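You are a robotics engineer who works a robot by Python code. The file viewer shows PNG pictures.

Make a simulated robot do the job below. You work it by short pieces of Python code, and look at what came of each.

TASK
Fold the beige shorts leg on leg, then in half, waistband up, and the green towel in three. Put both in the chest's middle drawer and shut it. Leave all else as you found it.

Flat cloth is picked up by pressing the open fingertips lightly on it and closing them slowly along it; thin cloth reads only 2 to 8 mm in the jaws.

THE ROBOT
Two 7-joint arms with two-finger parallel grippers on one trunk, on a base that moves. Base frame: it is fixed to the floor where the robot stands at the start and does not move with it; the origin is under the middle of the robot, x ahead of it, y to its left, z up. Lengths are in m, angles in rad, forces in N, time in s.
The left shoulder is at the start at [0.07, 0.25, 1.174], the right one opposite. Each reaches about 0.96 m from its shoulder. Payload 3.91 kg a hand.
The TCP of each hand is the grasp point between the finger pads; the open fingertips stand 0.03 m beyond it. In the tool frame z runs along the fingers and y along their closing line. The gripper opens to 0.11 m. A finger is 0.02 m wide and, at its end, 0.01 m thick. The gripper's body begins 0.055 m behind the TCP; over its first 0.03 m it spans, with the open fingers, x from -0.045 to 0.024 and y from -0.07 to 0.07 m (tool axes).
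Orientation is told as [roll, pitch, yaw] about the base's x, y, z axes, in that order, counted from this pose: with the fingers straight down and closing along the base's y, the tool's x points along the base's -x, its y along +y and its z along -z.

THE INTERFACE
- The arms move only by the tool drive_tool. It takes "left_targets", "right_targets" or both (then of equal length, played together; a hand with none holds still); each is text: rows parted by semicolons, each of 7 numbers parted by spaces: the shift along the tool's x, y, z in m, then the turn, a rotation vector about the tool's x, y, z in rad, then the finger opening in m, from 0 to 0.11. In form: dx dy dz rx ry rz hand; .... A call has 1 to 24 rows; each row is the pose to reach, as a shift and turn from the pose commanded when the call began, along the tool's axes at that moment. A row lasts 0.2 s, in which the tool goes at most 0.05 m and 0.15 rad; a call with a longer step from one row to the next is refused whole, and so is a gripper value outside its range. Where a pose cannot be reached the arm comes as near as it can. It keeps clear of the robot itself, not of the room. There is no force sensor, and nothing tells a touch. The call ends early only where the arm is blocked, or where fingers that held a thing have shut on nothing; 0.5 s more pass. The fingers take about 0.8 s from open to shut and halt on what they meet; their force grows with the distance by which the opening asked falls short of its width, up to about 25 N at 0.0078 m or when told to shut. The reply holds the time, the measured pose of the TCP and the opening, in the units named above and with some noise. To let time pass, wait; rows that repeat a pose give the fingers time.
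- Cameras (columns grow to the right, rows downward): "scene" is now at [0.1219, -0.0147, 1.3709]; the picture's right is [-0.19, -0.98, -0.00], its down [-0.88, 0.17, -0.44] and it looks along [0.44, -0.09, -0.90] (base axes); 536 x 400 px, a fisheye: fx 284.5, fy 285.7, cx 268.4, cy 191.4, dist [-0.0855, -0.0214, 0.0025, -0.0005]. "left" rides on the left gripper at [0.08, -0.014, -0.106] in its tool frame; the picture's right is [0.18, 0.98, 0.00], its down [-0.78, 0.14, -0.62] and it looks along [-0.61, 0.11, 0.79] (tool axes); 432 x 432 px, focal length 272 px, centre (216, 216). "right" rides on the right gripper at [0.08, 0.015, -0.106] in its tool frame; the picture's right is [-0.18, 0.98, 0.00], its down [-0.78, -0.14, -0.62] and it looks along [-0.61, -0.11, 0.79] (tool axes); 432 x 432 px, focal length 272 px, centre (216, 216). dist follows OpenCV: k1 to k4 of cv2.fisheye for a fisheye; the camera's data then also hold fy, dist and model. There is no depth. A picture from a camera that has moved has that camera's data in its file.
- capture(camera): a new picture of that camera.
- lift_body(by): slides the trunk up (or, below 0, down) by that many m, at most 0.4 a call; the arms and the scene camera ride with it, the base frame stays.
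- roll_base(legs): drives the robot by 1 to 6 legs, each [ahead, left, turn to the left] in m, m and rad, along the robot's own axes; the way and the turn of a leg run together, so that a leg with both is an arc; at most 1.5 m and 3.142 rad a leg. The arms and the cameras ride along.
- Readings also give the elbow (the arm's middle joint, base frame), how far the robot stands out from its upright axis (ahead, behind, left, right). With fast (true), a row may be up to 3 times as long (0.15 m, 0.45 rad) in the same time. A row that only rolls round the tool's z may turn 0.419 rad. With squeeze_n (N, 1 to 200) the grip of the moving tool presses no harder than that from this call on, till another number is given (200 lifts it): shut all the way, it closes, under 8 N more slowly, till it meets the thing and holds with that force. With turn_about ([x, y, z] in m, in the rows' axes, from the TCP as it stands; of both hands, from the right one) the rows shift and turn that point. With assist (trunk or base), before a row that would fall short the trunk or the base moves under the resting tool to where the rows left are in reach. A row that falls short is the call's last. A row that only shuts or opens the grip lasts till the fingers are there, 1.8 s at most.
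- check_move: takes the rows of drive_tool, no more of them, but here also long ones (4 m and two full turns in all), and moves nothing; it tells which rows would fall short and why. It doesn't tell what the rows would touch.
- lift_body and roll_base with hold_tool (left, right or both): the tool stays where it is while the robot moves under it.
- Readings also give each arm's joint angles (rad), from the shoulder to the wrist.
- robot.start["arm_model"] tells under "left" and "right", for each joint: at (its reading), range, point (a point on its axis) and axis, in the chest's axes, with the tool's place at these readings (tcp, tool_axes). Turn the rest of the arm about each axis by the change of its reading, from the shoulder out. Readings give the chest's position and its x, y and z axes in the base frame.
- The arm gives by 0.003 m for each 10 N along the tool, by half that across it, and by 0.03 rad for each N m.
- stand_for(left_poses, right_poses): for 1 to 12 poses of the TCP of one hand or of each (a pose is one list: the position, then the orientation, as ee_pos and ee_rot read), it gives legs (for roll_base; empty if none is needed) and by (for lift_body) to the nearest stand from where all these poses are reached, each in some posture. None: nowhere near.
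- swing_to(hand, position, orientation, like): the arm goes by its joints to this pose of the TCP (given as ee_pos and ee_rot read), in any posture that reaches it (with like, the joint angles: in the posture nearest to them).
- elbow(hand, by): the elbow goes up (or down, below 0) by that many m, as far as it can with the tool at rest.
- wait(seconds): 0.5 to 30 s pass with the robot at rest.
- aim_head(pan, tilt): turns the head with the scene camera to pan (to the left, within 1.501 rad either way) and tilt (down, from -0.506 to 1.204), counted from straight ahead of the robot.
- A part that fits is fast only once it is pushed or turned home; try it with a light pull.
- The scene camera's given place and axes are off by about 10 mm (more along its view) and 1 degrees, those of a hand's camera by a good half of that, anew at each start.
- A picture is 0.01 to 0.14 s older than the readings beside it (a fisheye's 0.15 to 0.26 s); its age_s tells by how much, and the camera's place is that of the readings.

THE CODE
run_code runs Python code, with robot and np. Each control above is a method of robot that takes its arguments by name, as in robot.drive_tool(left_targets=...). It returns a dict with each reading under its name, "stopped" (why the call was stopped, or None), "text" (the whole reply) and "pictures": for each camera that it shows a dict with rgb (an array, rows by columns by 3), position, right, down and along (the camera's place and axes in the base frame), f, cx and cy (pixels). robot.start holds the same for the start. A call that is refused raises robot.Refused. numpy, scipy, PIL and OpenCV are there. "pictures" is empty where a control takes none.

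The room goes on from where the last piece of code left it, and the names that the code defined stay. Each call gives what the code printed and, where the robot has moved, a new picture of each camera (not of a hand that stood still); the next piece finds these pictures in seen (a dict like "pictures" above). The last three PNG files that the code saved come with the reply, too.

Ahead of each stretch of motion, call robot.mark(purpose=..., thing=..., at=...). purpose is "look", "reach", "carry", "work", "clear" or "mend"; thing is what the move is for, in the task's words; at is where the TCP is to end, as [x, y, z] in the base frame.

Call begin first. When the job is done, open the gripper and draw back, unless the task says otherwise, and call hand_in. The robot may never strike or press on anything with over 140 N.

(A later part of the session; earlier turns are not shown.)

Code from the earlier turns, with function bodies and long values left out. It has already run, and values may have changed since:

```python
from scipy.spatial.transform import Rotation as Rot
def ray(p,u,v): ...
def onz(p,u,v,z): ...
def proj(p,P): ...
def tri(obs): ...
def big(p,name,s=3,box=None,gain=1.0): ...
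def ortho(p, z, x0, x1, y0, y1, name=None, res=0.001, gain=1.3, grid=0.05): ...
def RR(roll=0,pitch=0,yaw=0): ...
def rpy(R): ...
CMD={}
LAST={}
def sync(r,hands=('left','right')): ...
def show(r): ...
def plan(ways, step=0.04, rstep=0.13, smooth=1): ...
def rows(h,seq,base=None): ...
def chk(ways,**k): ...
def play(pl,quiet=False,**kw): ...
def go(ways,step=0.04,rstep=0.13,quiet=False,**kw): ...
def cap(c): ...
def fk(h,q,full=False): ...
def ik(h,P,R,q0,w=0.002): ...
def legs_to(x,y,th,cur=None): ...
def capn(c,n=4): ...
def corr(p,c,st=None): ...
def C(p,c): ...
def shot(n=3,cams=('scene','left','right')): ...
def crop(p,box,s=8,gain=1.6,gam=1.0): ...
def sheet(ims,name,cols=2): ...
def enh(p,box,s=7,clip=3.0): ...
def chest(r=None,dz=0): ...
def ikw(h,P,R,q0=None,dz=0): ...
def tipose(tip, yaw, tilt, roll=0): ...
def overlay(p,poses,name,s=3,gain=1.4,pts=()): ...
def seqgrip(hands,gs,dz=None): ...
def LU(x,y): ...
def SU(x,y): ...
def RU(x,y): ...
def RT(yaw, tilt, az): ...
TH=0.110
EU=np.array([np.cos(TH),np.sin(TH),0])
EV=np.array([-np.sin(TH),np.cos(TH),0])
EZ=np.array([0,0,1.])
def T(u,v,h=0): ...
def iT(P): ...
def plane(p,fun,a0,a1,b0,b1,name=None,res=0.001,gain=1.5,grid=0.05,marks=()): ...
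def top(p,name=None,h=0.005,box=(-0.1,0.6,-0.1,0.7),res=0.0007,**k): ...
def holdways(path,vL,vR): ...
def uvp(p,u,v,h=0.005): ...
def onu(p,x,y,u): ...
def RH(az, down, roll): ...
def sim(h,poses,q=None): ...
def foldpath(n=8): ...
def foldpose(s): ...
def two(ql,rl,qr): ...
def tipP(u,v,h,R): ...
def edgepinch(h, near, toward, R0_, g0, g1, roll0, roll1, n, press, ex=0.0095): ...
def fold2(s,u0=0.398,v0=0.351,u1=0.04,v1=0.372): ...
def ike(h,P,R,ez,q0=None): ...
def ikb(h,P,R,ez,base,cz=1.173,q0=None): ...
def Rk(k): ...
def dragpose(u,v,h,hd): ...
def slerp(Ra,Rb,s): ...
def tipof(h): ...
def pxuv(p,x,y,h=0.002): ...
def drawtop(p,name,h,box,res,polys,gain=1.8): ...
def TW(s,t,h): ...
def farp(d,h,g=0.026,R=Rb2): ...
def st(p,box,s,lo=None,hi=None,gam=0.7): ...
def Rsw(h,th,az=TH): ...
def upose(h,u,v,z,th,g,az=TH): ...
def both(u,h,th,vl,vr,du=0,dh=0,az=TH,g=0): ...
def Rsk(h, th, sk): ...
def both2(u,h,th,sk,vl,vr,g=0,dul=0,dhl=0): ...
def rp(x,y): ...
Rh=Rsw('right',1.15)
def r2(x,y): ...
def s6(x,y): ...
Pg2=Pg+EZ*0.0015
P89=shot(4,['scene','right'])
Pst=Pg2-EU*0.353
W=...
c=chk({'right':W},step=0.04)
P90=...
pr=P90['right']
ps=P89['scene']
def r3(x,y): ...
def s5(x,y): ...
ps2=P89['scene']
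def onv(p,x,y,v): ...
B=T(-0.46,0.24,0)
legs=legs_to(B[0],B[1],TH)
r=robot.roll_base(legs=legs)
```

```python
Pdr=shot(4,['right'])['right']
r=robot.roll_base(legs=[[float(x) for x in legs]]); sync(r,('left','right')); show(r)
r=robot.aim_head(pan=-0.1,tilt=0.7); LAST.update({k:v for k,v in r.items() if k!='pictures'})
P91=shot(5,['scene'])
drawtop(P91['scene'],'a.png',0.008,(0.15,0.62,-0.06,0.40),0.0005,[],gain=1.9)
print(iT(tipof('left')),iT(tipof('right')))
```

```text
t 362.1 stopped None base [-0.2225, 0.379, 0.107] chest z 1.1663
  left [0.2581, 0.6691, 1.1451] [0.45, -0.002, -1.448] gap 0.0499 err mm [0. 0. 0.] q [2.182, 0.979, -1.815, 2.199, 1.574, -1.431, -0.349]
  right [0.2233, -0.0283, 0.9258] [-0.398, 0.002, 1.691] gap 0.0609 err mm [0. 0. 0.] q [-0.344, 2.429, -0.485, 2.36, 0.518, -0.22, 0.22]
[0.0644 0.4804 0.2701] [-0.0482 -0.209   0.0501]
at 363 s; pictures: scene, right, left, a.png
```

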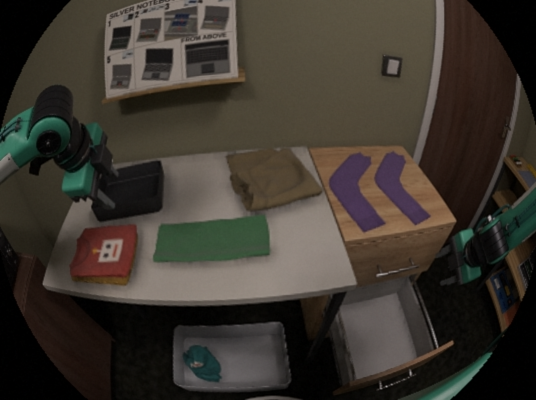

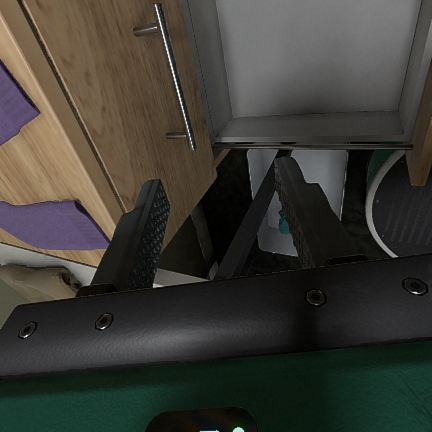

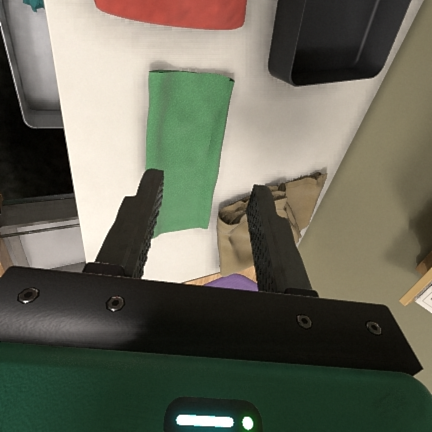

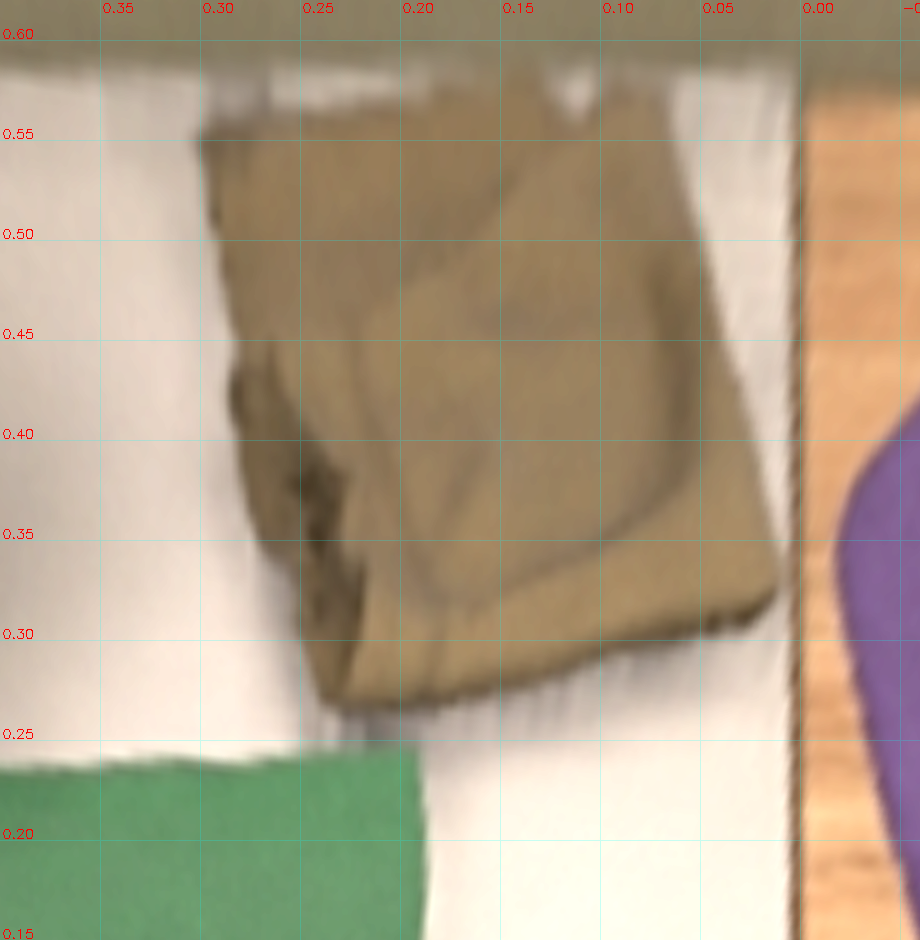

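```python
drawtop(P91['scene'],'a.png',0.008,(0.05,0.30,0.14,0.54),0.0004,[],gain=1.9)
RLv,RRv=Rsw('left',0.0),Rsw('right',0.0)
vL,vR=0.452,0.224
EPL=edgepinch('left',T(0.139,vL,0.005),-EU,RLv,0.05,0.018,0.1,0.2,4,0.002,ex=0)
EPR=edgepinch('right',T(0.141,vR,0.005),-EU,RRv,0.05,0.018,0.1,0.2,4,0.002,ex=0)
WL=[(tipP(0.085,0.465,0.2,Rsw('left',0.35)),Rsw('left',0.35),0.05),(tipP(0.105,0.455,0.13,Rsw('left',0.2)),Rsw('left',0.2),0.05),(EPL[0][0]+EZ*0.06,EPL[0][1],0.05)]
WR=[(tipP(0.03,-0.08,0.13,Rsw('right',0.35)),Rsw('right',0.35),0.055),(tipP(0.095,0.12,0.12,Rsw('right',0.2)),Rsw('right',0.2),0.05),(EPR[0][0]+EZ*0.06,EPR[0][1],0.05)]
pl=plan({'left':WL,'right':WR},step=0.045)
sim('right',[w[:2] for w in pl['right']][::2]+[EPR[0][:2]])
c=chk({'left':WL,'right':WR},step=0.045)
print(robot.check_move.__doc__)
```

```text
right [-0.4   2.55 -0.37  2.36  0.61 -0.19  0.28] 0.0 elbow [-0.25 -0.23  0.61] wrist [-0.11 -0.18  0.27]
right [-0.39  2.56 -0.09  2.34  1.41 -0.35 -0.32] 0.0 elbow [-0.25 -0.23  0.62] wrist [-0.07 -0.11  0.31]
right [-0.5   2.56  0.23  2.26  1.64 -0.56 -0.37] 0.0 elbow [-0.21 -0.22  0.6 ] wrist [-0.03 -0.04  0.34]
right [-0.75  2.56  0.6   2.15  1.68 -0.81 -0.29] 0.0 elbow [-0.15 -0.22  0.56] wrist [0.01 0.04 0.34]
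right [-1.13  2.56  1.08  1.98  1.62 -1.17 -0.23] 0.0 elbow [-0.08 -0.21  0.46] wrist [0.05 0.12 0.34]
right [-1.14  2.56  1.05  1.98  1.66 -1.04 -0.26] 0.073 elbow [-0.07 -0.21  0.45] wrist [0.05 0.11 0.32]
right [-1.14  2.56  0.91  2.01  1.62 -0.84 -0.25] 0.135 elbow [-0.07 -0.21  0.45] wrist [0.04 0.09 0.27]
12 rows: right hand would fall short: row 10, 11, 12 (row 10: joint 1, 2 at its end (1 is at the shoulder); short by 0.036 m and 0.035 rad; another posture of the arm reaches the last pose; with assist the robot looks for a place from which the rows are in reach)
None
at 363 s; pictures: scene, a.png
```

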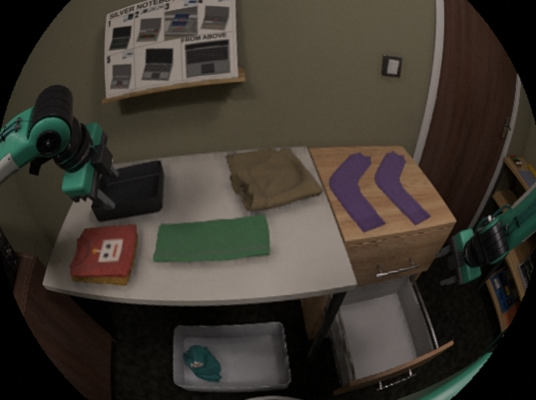

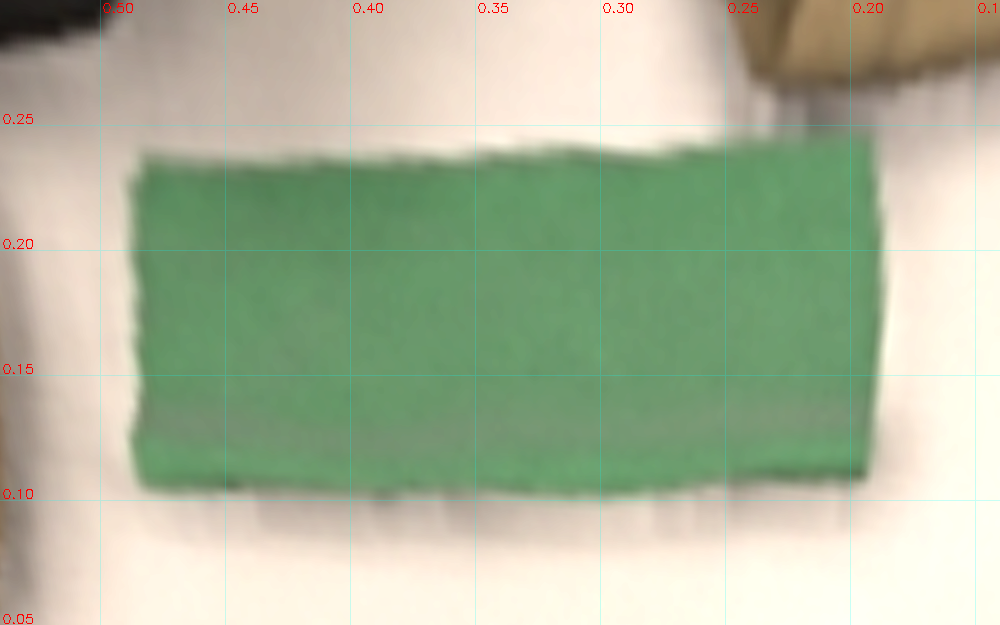

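```python
Rt=Rsw('right',0.2); Pt=tipP(0.10,0.20,0.13,Rt)
qt,e=ikw('right',Pt,Rt,np.array([1.65,0.55,-1.7,2.0,1.3,-1.4,-0.1])); print(np.round(qt,2),e)
q0=np.array(LAST['right_joint angles']); c_,A_=chest()
for s in np.linspace(0,1,9):
    out=fk('right',q0+(qt-q0)*s,True); pts=out[2]@A_.T+c_
    P=A_@out[0]+c_; R=A_@out[1]
    print(round(s,2),'tip',np.round(iT(P+R[:,2]*0.03),2),'wrist',np.round(iT(pts[5]),2),'elbow',np.round(iT(pts[3]),2))
```

```text
[ 1.69  0.45 -1.64  1.86  1.47 -1.49 -0.15] 5.855100814509597e-06
0.0 tip [-0.05 -0.21  0.05] wrist [-0.14 -0.21  0.25] elbow [-0.27 -0.27  0.59]
0.12 tip [-0.03 -0.27  0.06] wrist [-0.15 -0.25  0.24] elbow [-0.35 -0.34  0.54]
0.25 tip [-0.02 -0.28  0.03] wrist [-0.14 -0.26  0.21] elbow [-0.4  -0.38  0.45]
0.38 tip [ 0.01 -0.25 -0.01] wrist [-0.11 -0.24  0.18] elbow [-0.39 -0.4   0.35]
0.5 tip [ 0.05 -0.17 -0.03] wrist [-0.05 -0.19  0.17] elbow [-0.34 -0.4   0.27]
0.62 tip [ 0.09 -0.06 -0.02] wrist [ 0.01 -0.11  0.18] elbow [-0.25 -0.37  0.23]
0.75 tip [0.11 0.05 0.02] wrist [ 0.05 -0.01  0.22] elbow [-0.16 -0.32  0.23]
0.88 tip [0.11 0.14 0.07] wrist [0.07 0.09 0.28] elbow [-0.07 -0.25  0.28]
1.0 tip [0.1  0.2  0.13] wrist [0.06 0.2  0.35] elbow [-0.02 -0.16  0.36]
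at 363 s; pictures: none, as the robot has not moved
```

```python
robot.mark(purpose='reach',thing='green towel',at=[float(x) for x in EPR[0][0]])
R1=Rsw('right',0.35)
go({'left':[(tipP(0.09,0.46,0.17,Rsw('left',0.3)),Rsw('left',0.3),0.05)],'right':[(tipP(0.03,-0.08,0.2,R1),R1,0.05)]},step=0.045)
Pt=tipP(0.10,0.21,0.15,Rt); qt,e=ikw('right',Pt,Rt,qt)
q0=np.array(LAST['right_joint angles']); c_,A_=chest(); low=9
for s in np.linspace(0,1,9):
    out=fk('right',q0+(qt-q0)*s,True); P=A_@out[0]+c_; R=A_@out[1]; t=iT(P+R[:,2]*0.03); low=min(low,t[2]); print(np.round(t,2),end=' ')
if low>0.07:
    r=robot.swing_to(hand='right',position=[float(x) for x in Pt],orientation=[float(x) for x in rpy(Rt)],like=[float(x) for x in qt]); sync(r,('right',)); show(r)
```

```text
t 365.8 stopped None base [-0.2227, 0.3791, 0.107] chest z 1.1666
  left [0.2912, 0.6528, 1.0471] [0.303, 0.0, -1.464] gap 0.0499 err mm [1.3 0.6 0.4] q [2.0, 0.88, -1.902, 2.103, 1.517, -1.326, -0.356]
  right [0.2896, 0.1083, 1.076] [-0.354, 0.002, 1.682] gap 0.0499 err mm [ 1.4 -0.4 -0.2] q [-0.258, 2.367, 0.218, 2.274, 1.801, -0.777, -0.623]
[ 0.03 -0.08  0.2 ] [ 0.03 -0.16  0.21] [ 0.02 -0.2   0.19] [ 0.04 -0.18  0.14] [ 0.06 -0.12  0.11] [ 0.09 -0.02  0.1 ] [0.1  0.08 0.11] [0.1  0.16 0.13] [0.1  0.21 0.15] Traceback (most recent call last):
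  File "code148", line 10, in <module>
    r=robot.swing_to(hand='right',position=[float(x) for x in Pt],orientation=[float(x) for x in rpy(Rt)],like=[float(x) for x in qt]); sync(r,('right',)); show(r)
Refused: it found no way there; nothing moved
at 366 s; pictures: scene, right, left
```

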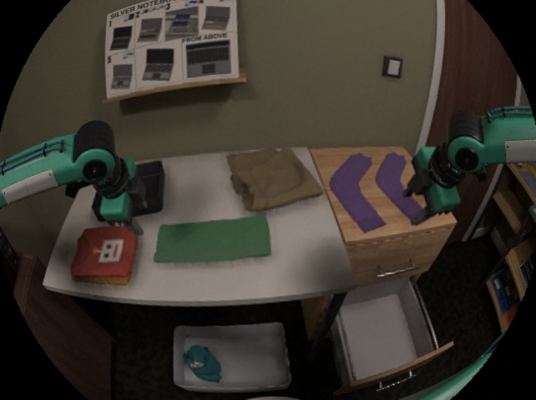

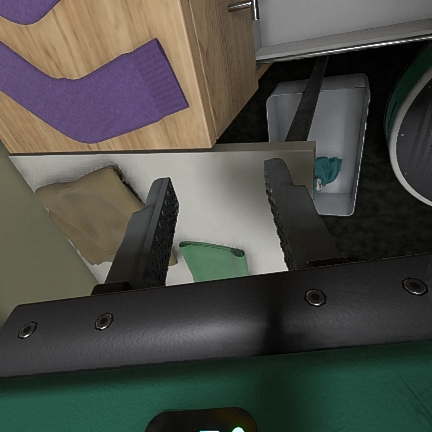

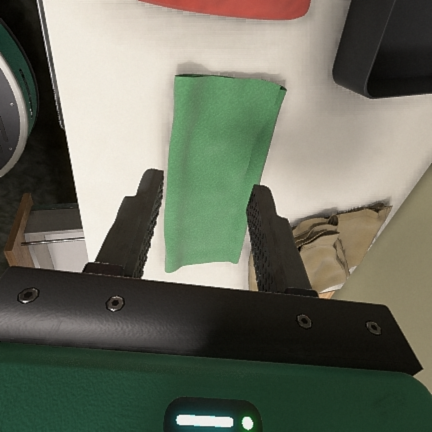

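```python
q0=np.array(LAST['right_joint angles']); c_,A_=chest()
def pathinfo(qt):
    ts=[]
    for s in np.linspace(0,1,21):
        out=fk('right',q0+(qt-q0)*s,True); ts.append(iT(A_@out[0]+c_))
    ts=np.array(ts); a,b=ts[0],ts[-1]; t=np.clip((ts-a)@(b-a)/((b-a)@(b-a)),0,1)
    return round(ts[:,2].min(),3),round(min(a[2],b[2])-ts[:,2].min(),3),round(np.linalg.norm(ts-a-t[:,None]*(b-a),axis=1).max(),3)
for (u,v,h) in [(0.10,0.21,0.15),(0.11,0.22,0.10),(0.08,0.12,0.14)]:
    for seed in ([1.65,0.55,-1.7,2.0,1.3,-1.4,-0.1],[2.2,0.4,-2.2,2.0,1.5,-1.2,-0.1],[2.5,0.3,-2.4,2.0,1.5,-1.0,-0.1]):
        qt,e=ikw('right',tipP(u,v,h,Rt),Rt,np.array(seed)); print((u,v,h),np.round(qt,2),round(e,4),pathinfo(qt))
```

```text
(0.1, 0.21, 0.15) [ 1.72  0.43 -1.62  1.84  1.5  -1.51 -0.15] 0.0 (np.float64(0.128), np.float64(0.051), np.float64(0.129))
(0.1, 0.21, 0.15) [ 2.07  0.34 -2.04  1.84  1.76 -1.15 -0.17] 0.0 (np.float64(0.147), np.float64(0.032), np.float64(0.115))
(0.1, 0.21, 0.15) [ 2.2   0.26 -2.2   1.84  1.89 -1.   -0.22] 0.0 (np.float64(0.155), np.float64(0.025), np.float64(0.108))
(0.11, 0.22, 0.1) [ 1.65  0.39 -1.67  1.81  1.42 -1.46 -0.15] 0.0 (np.float64(0.093), np.float64(0.037), np.float64(0.139))
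(0.11, 0.22, 0.1) [ 1.99  0.29 -2.08  1.81  1.69 -1.09 -0.14] 0.0 (np.float64(0.114), np.float64(0.015), np.float64(0.122))
(0.11, 0.22, 0.1) [ 2.12  0.21 -2.24  1.81  1.82 -0.93 -0.17] 0.0 (np.float64(0.118), np.float64(0.011), np.float64(0.114))
(0.08, 0.12, 0.14) [ 1.72  0.66 -1.64  2.01  1.49 -1.49 -0.22] 0.0 (np.float64(0.133), np.float64(0.036), np.float64(0.126))
(0.08, 0.12, 0.14) [ 2.12  0.55 -2.13  2.01  1.7  -1.12 -0.23] 0.0 (np.float64(0.146), np.float64(0.024), np.float64(0.115))
(0.08, 0.12, 0.14) [ 2.27  0.45 -2.32  2.01  1.82 -0.94 -0.26] 0.0 (np.float64(0.152), np.float64(0.017), np.float64(0.108))
at 366 s; pictures: none, as the robot has not moved
```

```python
Pt=tipP(0.11,0.222,0.10,Rt); qt,e=ikw('right',Pt,Rt,np.array([1.9,0.35,-1.95,1.81,1.6,-1.2,-0.14])); print(np.round(qt,2),pathinfo(qt))
r=robot.swing_to(hand='right',position=[float(x) for x in Pt],orientation=[float(x) for x in rpy(Rt)],like=[float(x) for x in qt]); sync(r,('right',)); show(r)
CMD['right'][2]=0.05
go({'left':[(EPL[0][0]+EZ*0.04,EPL[0][1],0.05)],'right':[(EPR[0][0]+EZ*0.04,EPR[0][1],0.05)]},step=0.035)
P92=shot(4,['left','right'])
overlay(P92['left'],[EPL[0]],'a.png',s=2,gain=1.3); overlay(P92['right'],[EPR[0]],'b.png',s=2,gain=1.6)
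```

```text
[ 1.89  0.33 -1.96  1.8   1.6  -1.21 -0.13] (np.float64(0.108), np.float64(0.022), np.float64(0.128))
Traceback (most recent call last):
  File "code150", line 3, in <module>
    r=robot.swing_to(hand='right',position=[float(x) for x in Pt],orientation=[float(x) for x in rpy(Rt)],like=[float(x) for x in qt]); sync(r,('right',)); show(r)
Refused: it found no way there; nothing moved
at 366 s; pictures: scene
```

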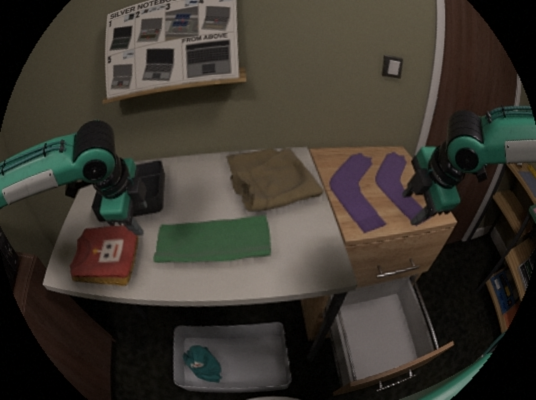

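```python
from scipy.optimize import least_squares
def ikq(h,P,R,j,val,q0):
    c,A=chest()
    def f(q):
        p,r_,pts=fk(h,q,True); return np.r_[A@p+c-P,0.3*Rot.from_matrix(A@r_@R.T).as_rotvec(),0.3*(q[j]-val)]
    s=least_squares(f,q0); return s.x,np.linalg.norm(s.fun)
for vals in (np.arange(0.6,-2.0,-0.3),):
    q=q0.copy()
    for v3 in vals:
        q,e=ikq('right',CMD['right'][0],CMD['right'][1],2,v3,q); pts=fk('right',q,True)[2]@A_.T+c_
        print(np.round(q,2),round(e,4),'elbow',np.round(iT(pts[3]),3))
print(np.round(q0,2),np.round(iT(np.array(LAST['right_elbow'])),3))
```

```text
[-0.5   2.05  0.6   2.27  1.63 -1.14 -0.56] 0.0 elbow [-0.283 -0.354  0.484]
[-0.3   2.28  0.3   2.27  1.75 -0.88 -0.6 ] 0.0 elbow [-0.293 -0.305  0.566]
[-0.22  2.71  0.    2.27  2.16 -0.44 -0.89] 0.0 elbow [-0.29  -0.173  0.669]
[-0.3   3.24 -0.3   2.27  3.95 -0.37 -2.52] 0.0 elbow [-0.252  0.03   0.694]
[-0.5   3.63 -0.6   2.27  4.47 -0.77 -2.93] 0.0 elbow [-0.204  0.172  0.627]
[-0.74  3.84 -0.9   2.27  4.63 -1.08 -2.99] 0.0 elbow [-0.169  0.241  0.545]
[-0.99  3.95 -1.2   2.27  4.72 -1.31 -3.  ] 0.0 elbow [-0.143  0.272  0.471]
[-1.26  3.99 -1.5   2.27  4.8  -1.51 -2.99] 0.0 elbow [-0.124  0.282  0.403]
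[-1.53  3.98 -1.8   2.27  4.87 -1.7  -2.97] 0.0 elbow [-0.107  0.278  0.336]
[-0.26  2.37  0.22  2.27  1.8  -0.78 -0.62] [-0.298 -0.282  0.593]
at 366 s; pictures: none, as the robot has not moved
```

```python
def pathinfo2(qt):
    ts=[];ss=np.linspace(0,1,21)
    for s in ss:
        out=fk('right',q0+(qt-q0)*s,True); ts.append(iT(A_@out[0]+c_))
    ts=np.array(ts); a,b=ts[0],ts[-1]
    return [round(float(x),3) for x in (ts[:,2].min(),min(a[2],b[2])-ts[:,2].min(),np.linalg.norm(ts-a-ss[:,None]*(b-a),axis=1).max())]
cands=[]
for (u,v,h) in [(0.11,0.222,0.10),(0.08,0.08,0.15),(0.06,0.0,0.16),(0.04,-0.06,0.17)]:
    for v3 in (-1.7,-2.0,-2.3):
        P=tipP(u,v,h,Rsw('right',0.3)); qt,e=ikq('right',P,Rsw('right',0.3),2,v3,np.array([2.0,0.8,v3,2.1,1.5,-1.2,-0.3])); pi_=pathinfo2(qt)
        print((u,v,h),np.round(qt,2),round(e,4),pi_); cands.append((P,qt,pi_))
```

```text
(0.11, 0.222, 0.1) [ 1.66  0.4  -1.7   1.87  1.32 -1.43 -0.07] 0.0 [0.093, 0.036, 0.227]
(0.11, 0.222, 0.1) [ 1.92  0.33 -2.    1.87  1.49 -1.16 -0.03] 0.0 [0.11, 0.018, 0.207]
(0.11, 0.222, 0.1) [ 2.17  0.17 -2.3   1.87  1.71 -0.85 -0.04] 0.0 [0.117, 0.012, 0.181]
(0.08, 0.08, 0.15) [ 1.78  0.78 -1.7   2.11  1.42 -1.44 -0.23] 0.0 [0.144, 0.035, 0.181]
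(0.08, 0.08, 0.15) [ 2.04  0.73 -2.    2.11  1.51 -1.23 -0.21] 0.0 [0.148, 0.031, 0.171]
(0.08, 0.08, 0.15) [ 2.28  0.6  -2.3   2.11  1.63 -0.99 -0.21] 0.0 [0.154, 0.025, 0.156]
(0.06, 0.0, 0.16) [ 1.81  1.01 -1.7   2.19  1.44 -1.44 -0.38] 0.0 [0.158, 0.031, 0.164]
(0.06, 0.0, 0.16) [ 2.07  0.97 -2.    2.19  1.51 -1.29 -0.36] 0.0 [0.157, 0.032, 0.161]
(0.06, 0.0, 0.16) [ 2.31  0.87 -2.3   2.19  1.58 -1.1  -0.36] 0.0 [0.156, 0.033, 0.152]
(0.04, -0.06, 0.17) [ 1.85  1.19 -1.7   2.23  1.47 -1.46 -0.52] 0.0 [0.172, 0.027, 0.154]
(0.04, -0.06, 0.17) [ 2.11  1.16 -2.    2.23  1.52 -1.35 -0.51] 0.0 [0.167, 0.031, 0.156]
(0.04, -0.06, 0.17) [ 2.36  1.09 -2.3   2.23  1.57 -1.21 -0.51] 0.0 [0.163, 0.036, 0.152]
at 366 s; pictures: none, as the robot has not moved
```

```python
done=False
for k in (4,7,10):
    P,qt,_=cands[k]
    try:
        r=robot.swing_to(hand='right',position=[float(x) for x in P],orientation=[float(x) for x in rpy(Rsw('right',0.3))],like=[float(x) for x in qt]); sync(r,('right',)); show(r); done=True; break
    except robot.Refused as ex: print(k,ex)
if done:
    CMD['right'][2]=0.05
    ways={'left':[(EPL[0][0]+EZ*0.09-EU*0.005,EPL[0][1],0.05),(EPL[0][0]+EZ*0.04,EPL[0][1],0.05)],'right':[(EPR[0][0]+EZ*0.085-EV*0.025,EPR[0][1],0.05),(EPR[0][0]+EZ*0.04,EPR[0][1],0.05)]}
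    c=chk(ways,step=0.04)
    if 'short' not in c['text']:
        go(ways,step=[0.04,0.03])
        P92=shot(4,['left','right'])
        overlay(P92['left'],[EPL[0]],'a.png',s=2,gain=1.3); overlay(P92['right'],[EPR[0]],'b.png',s=2,gain=1.6)
```

```text
t 372.0 stopped None base [-0.2227, 0.3791, 0.107] chest z 1.1661
  left [0.2915, 0.6536, 1.047] [0.305, 0.0, -1.464] gap 0.0499 err mm [1.6 1.4 0.3] q [2.004, 0.881, -1.904, 2.105, 1.518, -1.326, -0.356]
  right [0.3215, 0.2734, 1.0262] [-0.297, -0.003, 1.682] gap 0.0499 err mm [0. 0. 0.] q [2.011, 0.74, -1.962, 2.119, 1.506, -1.262, -0.204]
5 rows: every row is in reach
t 374.1 stopped None base [-0.2227, 0.3791, 0.107] chest z 1.1659
  left [0.3224, 0.6494, 0.918] [0.103, -0.002, -1.463] gap 0.0499 err mm [ 1.8  1.8 -0.4] q [1.778, 0.761, -1.991, 1.892, 1.529, -1.215, -0.449]
  right [0.3485, 0.4216, 0.918] [-0.103, 0.003, 1.679] gap 0.0499 err mm [ 0.8  0.4 -0.4] q [1.763, 0.311, -1.96, 1.714, 1.604, -1.204, -0.19]
at 374 s; pictures: scene, right, left, a.png, b.png
```

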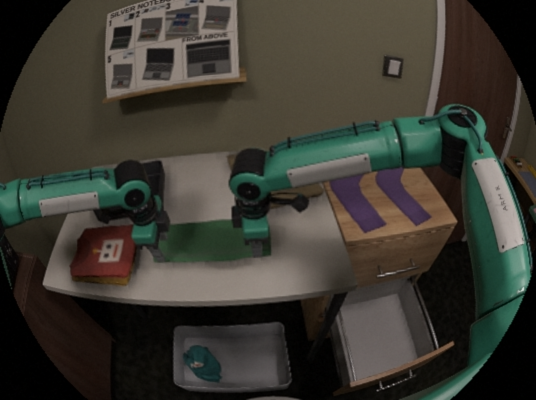

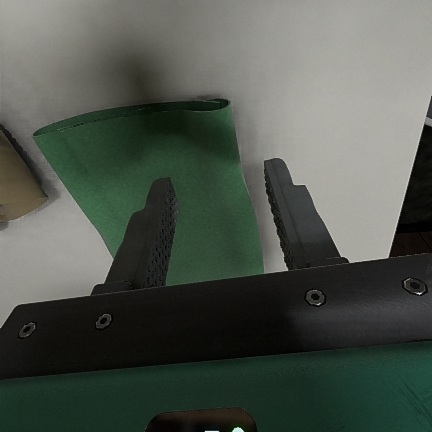

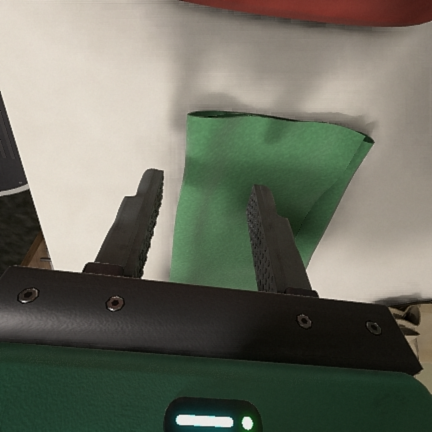

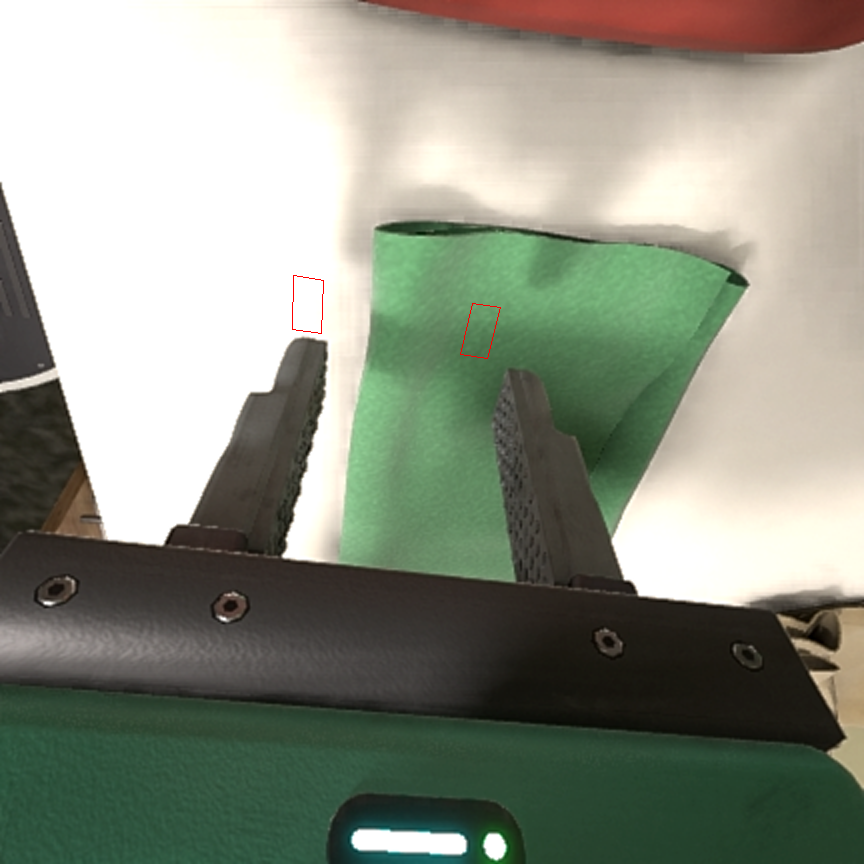

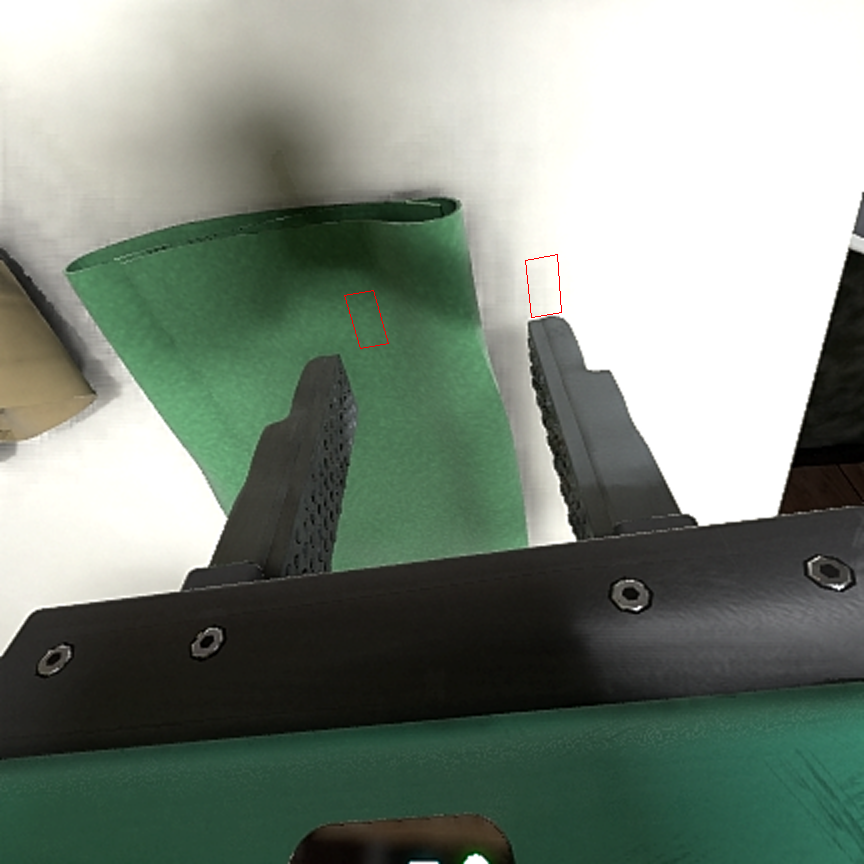

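```python
def pinchrows(EP):
    P0,R0,g0=EP[0]; Pn,Rn,gn=EP[-1]; y=Rn[:,1]*np.sign(Rn[:,1]@(EP[0][0]-EP[-1][0]))
    return [(P0+EZ*0.02,R0,g0),(P0+EZ*0.007,R0,g0),(P0,R0,g0)]+EP[1:]+[(Pn-y*0.005+EZ*0.001,Rn,0.0)]*2
play({'left':pinchrows(EPL),'right':pinchrows(EPR)})
P93=shot(4)
sheet([st(P93['left'],(130,90,370,270),4),st(P93['right'],(60,90,300,270),4)],'a.png')
```

```text
t 377.0 stopped None base [-0.2227, 0.3791, 0.107] chest z 1.1669
  left [0.3398, 0.651, 0.8804] [0.197, -0.002, -1.464] gap 0.0093 err mm [ 1.3  1.5 -0.2] q [1.716, 0.744, -2.023, 1.869, 1.372, -1.117, -0.393]
  right [0.3665, 0.4225, 0.8804] [-0.197, 0.005, 1.681] gap 0.0099 err mm [ 1.  -0.6 -0.2] q [1.721, 0.291, -2.016, 1.691, 1.456, -1.124, -0.133]
at 377 s; pictures: scene, right, left, a.png
```

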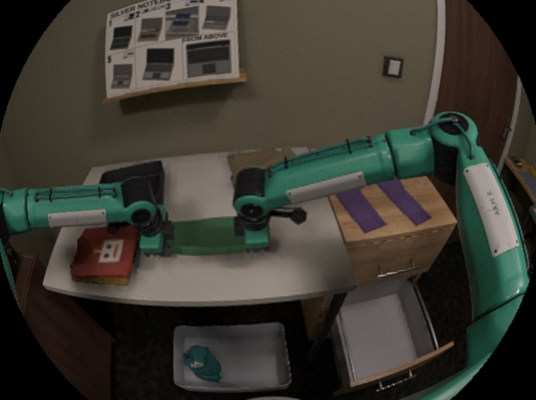

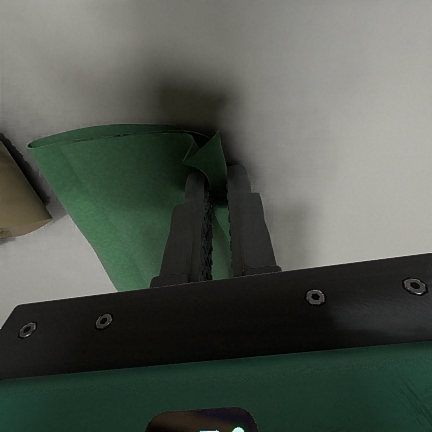

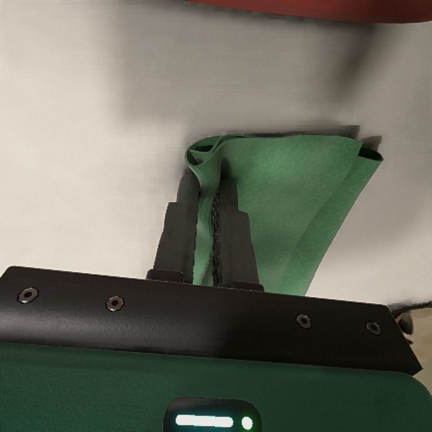

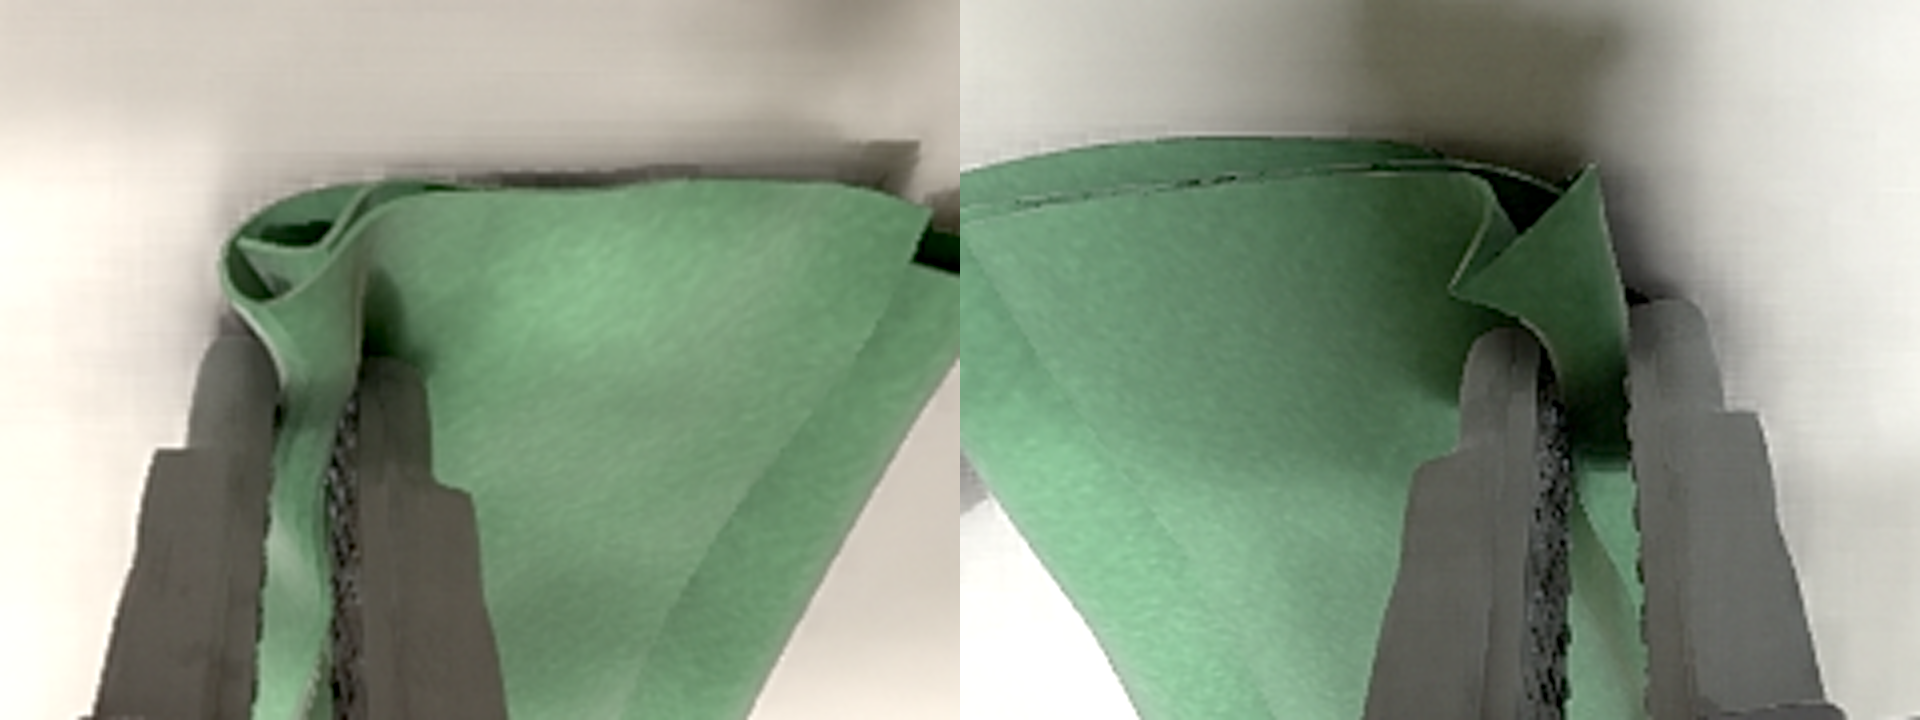

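```python
tl,tr=iT(tipof('left')),iT(tipof('right')); print(tl,tr)
def tw(u,h,th,vl=0.452,vr=0.224): return both(u,h,th,vl,vr,du=-0.002)
W=[tw(0.142,0.03,0.2),tw(0.165,0.075,0.22)]
robot.mark(purpose='carry',thing='green towel',at=[float(x) for x in T(0.05,-0.33,-0.41)])
go({'left':[w[0] for w in W],'right':[w[1] for w in W]},step=0.018)
P94=shot(4)
sheet([st(P94['left'],(130,60,370,240),4),st(P94['right'],(60,60,300,240),4)],'a.png')
```

```text
[0.1351 0.452  0.0032] [0.1371 0.224  0.0032]
t 378.9 stopped None base [-0.2227, 0.3791, 0.107] chest z 1.1652
  left [0.3665, 0.6532, 0.9524] [0.221, -0.003, -1.459] gap 0.0087 err mm [0.8 0.7 0.1] q [1.822, 0.738, -1.97, 1.827, 1.491, -1.196, -0.469]
  right [0.3935, 0.426, 0.9528] [-0.22, 0.007, 1.681] gap 0.0099 err mm [ 0.8 -0.1  0.5] q [1.813, 0.3, -1.951, 1.644, 1.559, -1.203, -0.229]
at 379 s; pictures: scene, right, left, a.png
```

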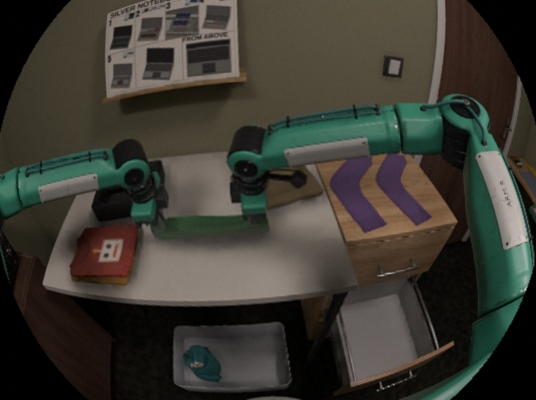

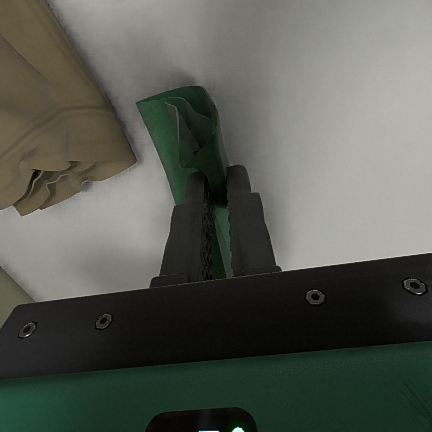

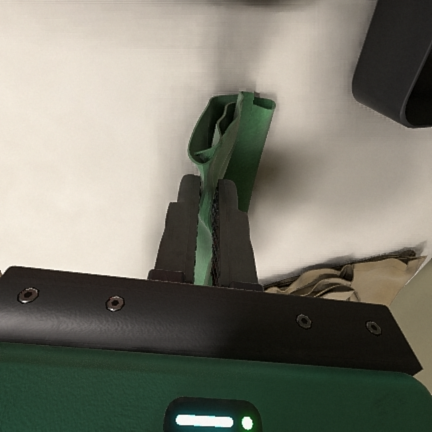

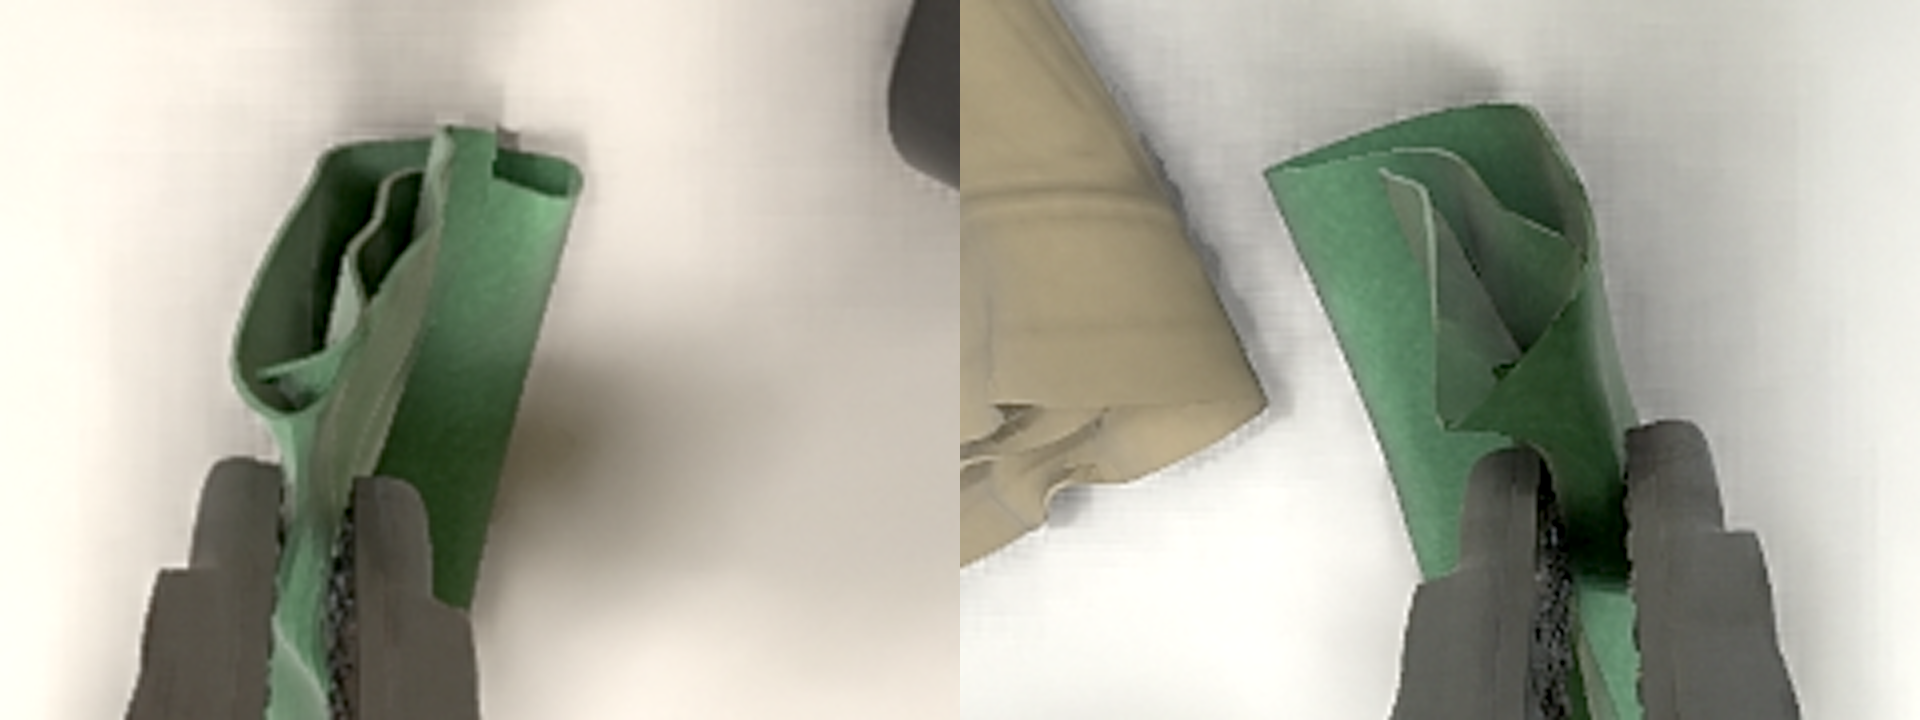

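```python
W=[tw(0.175,0.125,0.25),tw(0.155,0.16,0.3,0.425,0.197),tw(0.10,0.165,0.35,0.354,0.126)]
ways={'left':[w[0] for w in W],'right':[w[1] for w in W]}
c=chk(ways,step=0.025)
go(ways,step=[0.02,0.025,0.03])
P95=shot(4)
sheet([st(P95['left'],(130,40,370,240),4),st(P95['right'],(60,40,300,240),4)],'a.png')
big(P91['scene'],'b.png',6,(280,270,400,400),3.0)
big(Pdr,'c.png',3,(140,100,360,290),2.5)
```

```text
8 rows: every row is in reach
t 381.1 stopped None base [-0.2227, 0.3791, 0.107] chest z 1.1664
  left [0.3091, 0.5488, 1.0407] [0.347, 0.0, -1.459] gap 0.0087 err mm [ 1.   1.2 -0.5] q [1.969, 0.604, -1.876, 2.046, 1.475, -1.307, -0.119]
  right [0.3356, 0.3199, 1.0413] [-0.346, 0.005, 1.682] gap 0.0099 err mm [ 0.5 -1.3  0.1] q [2.023, 0.613, -1.941, 2.049, 1.501, -1.258, -0.141]
at 383 s; pictures: scene, right, left, a.png, b.png, c.png
```

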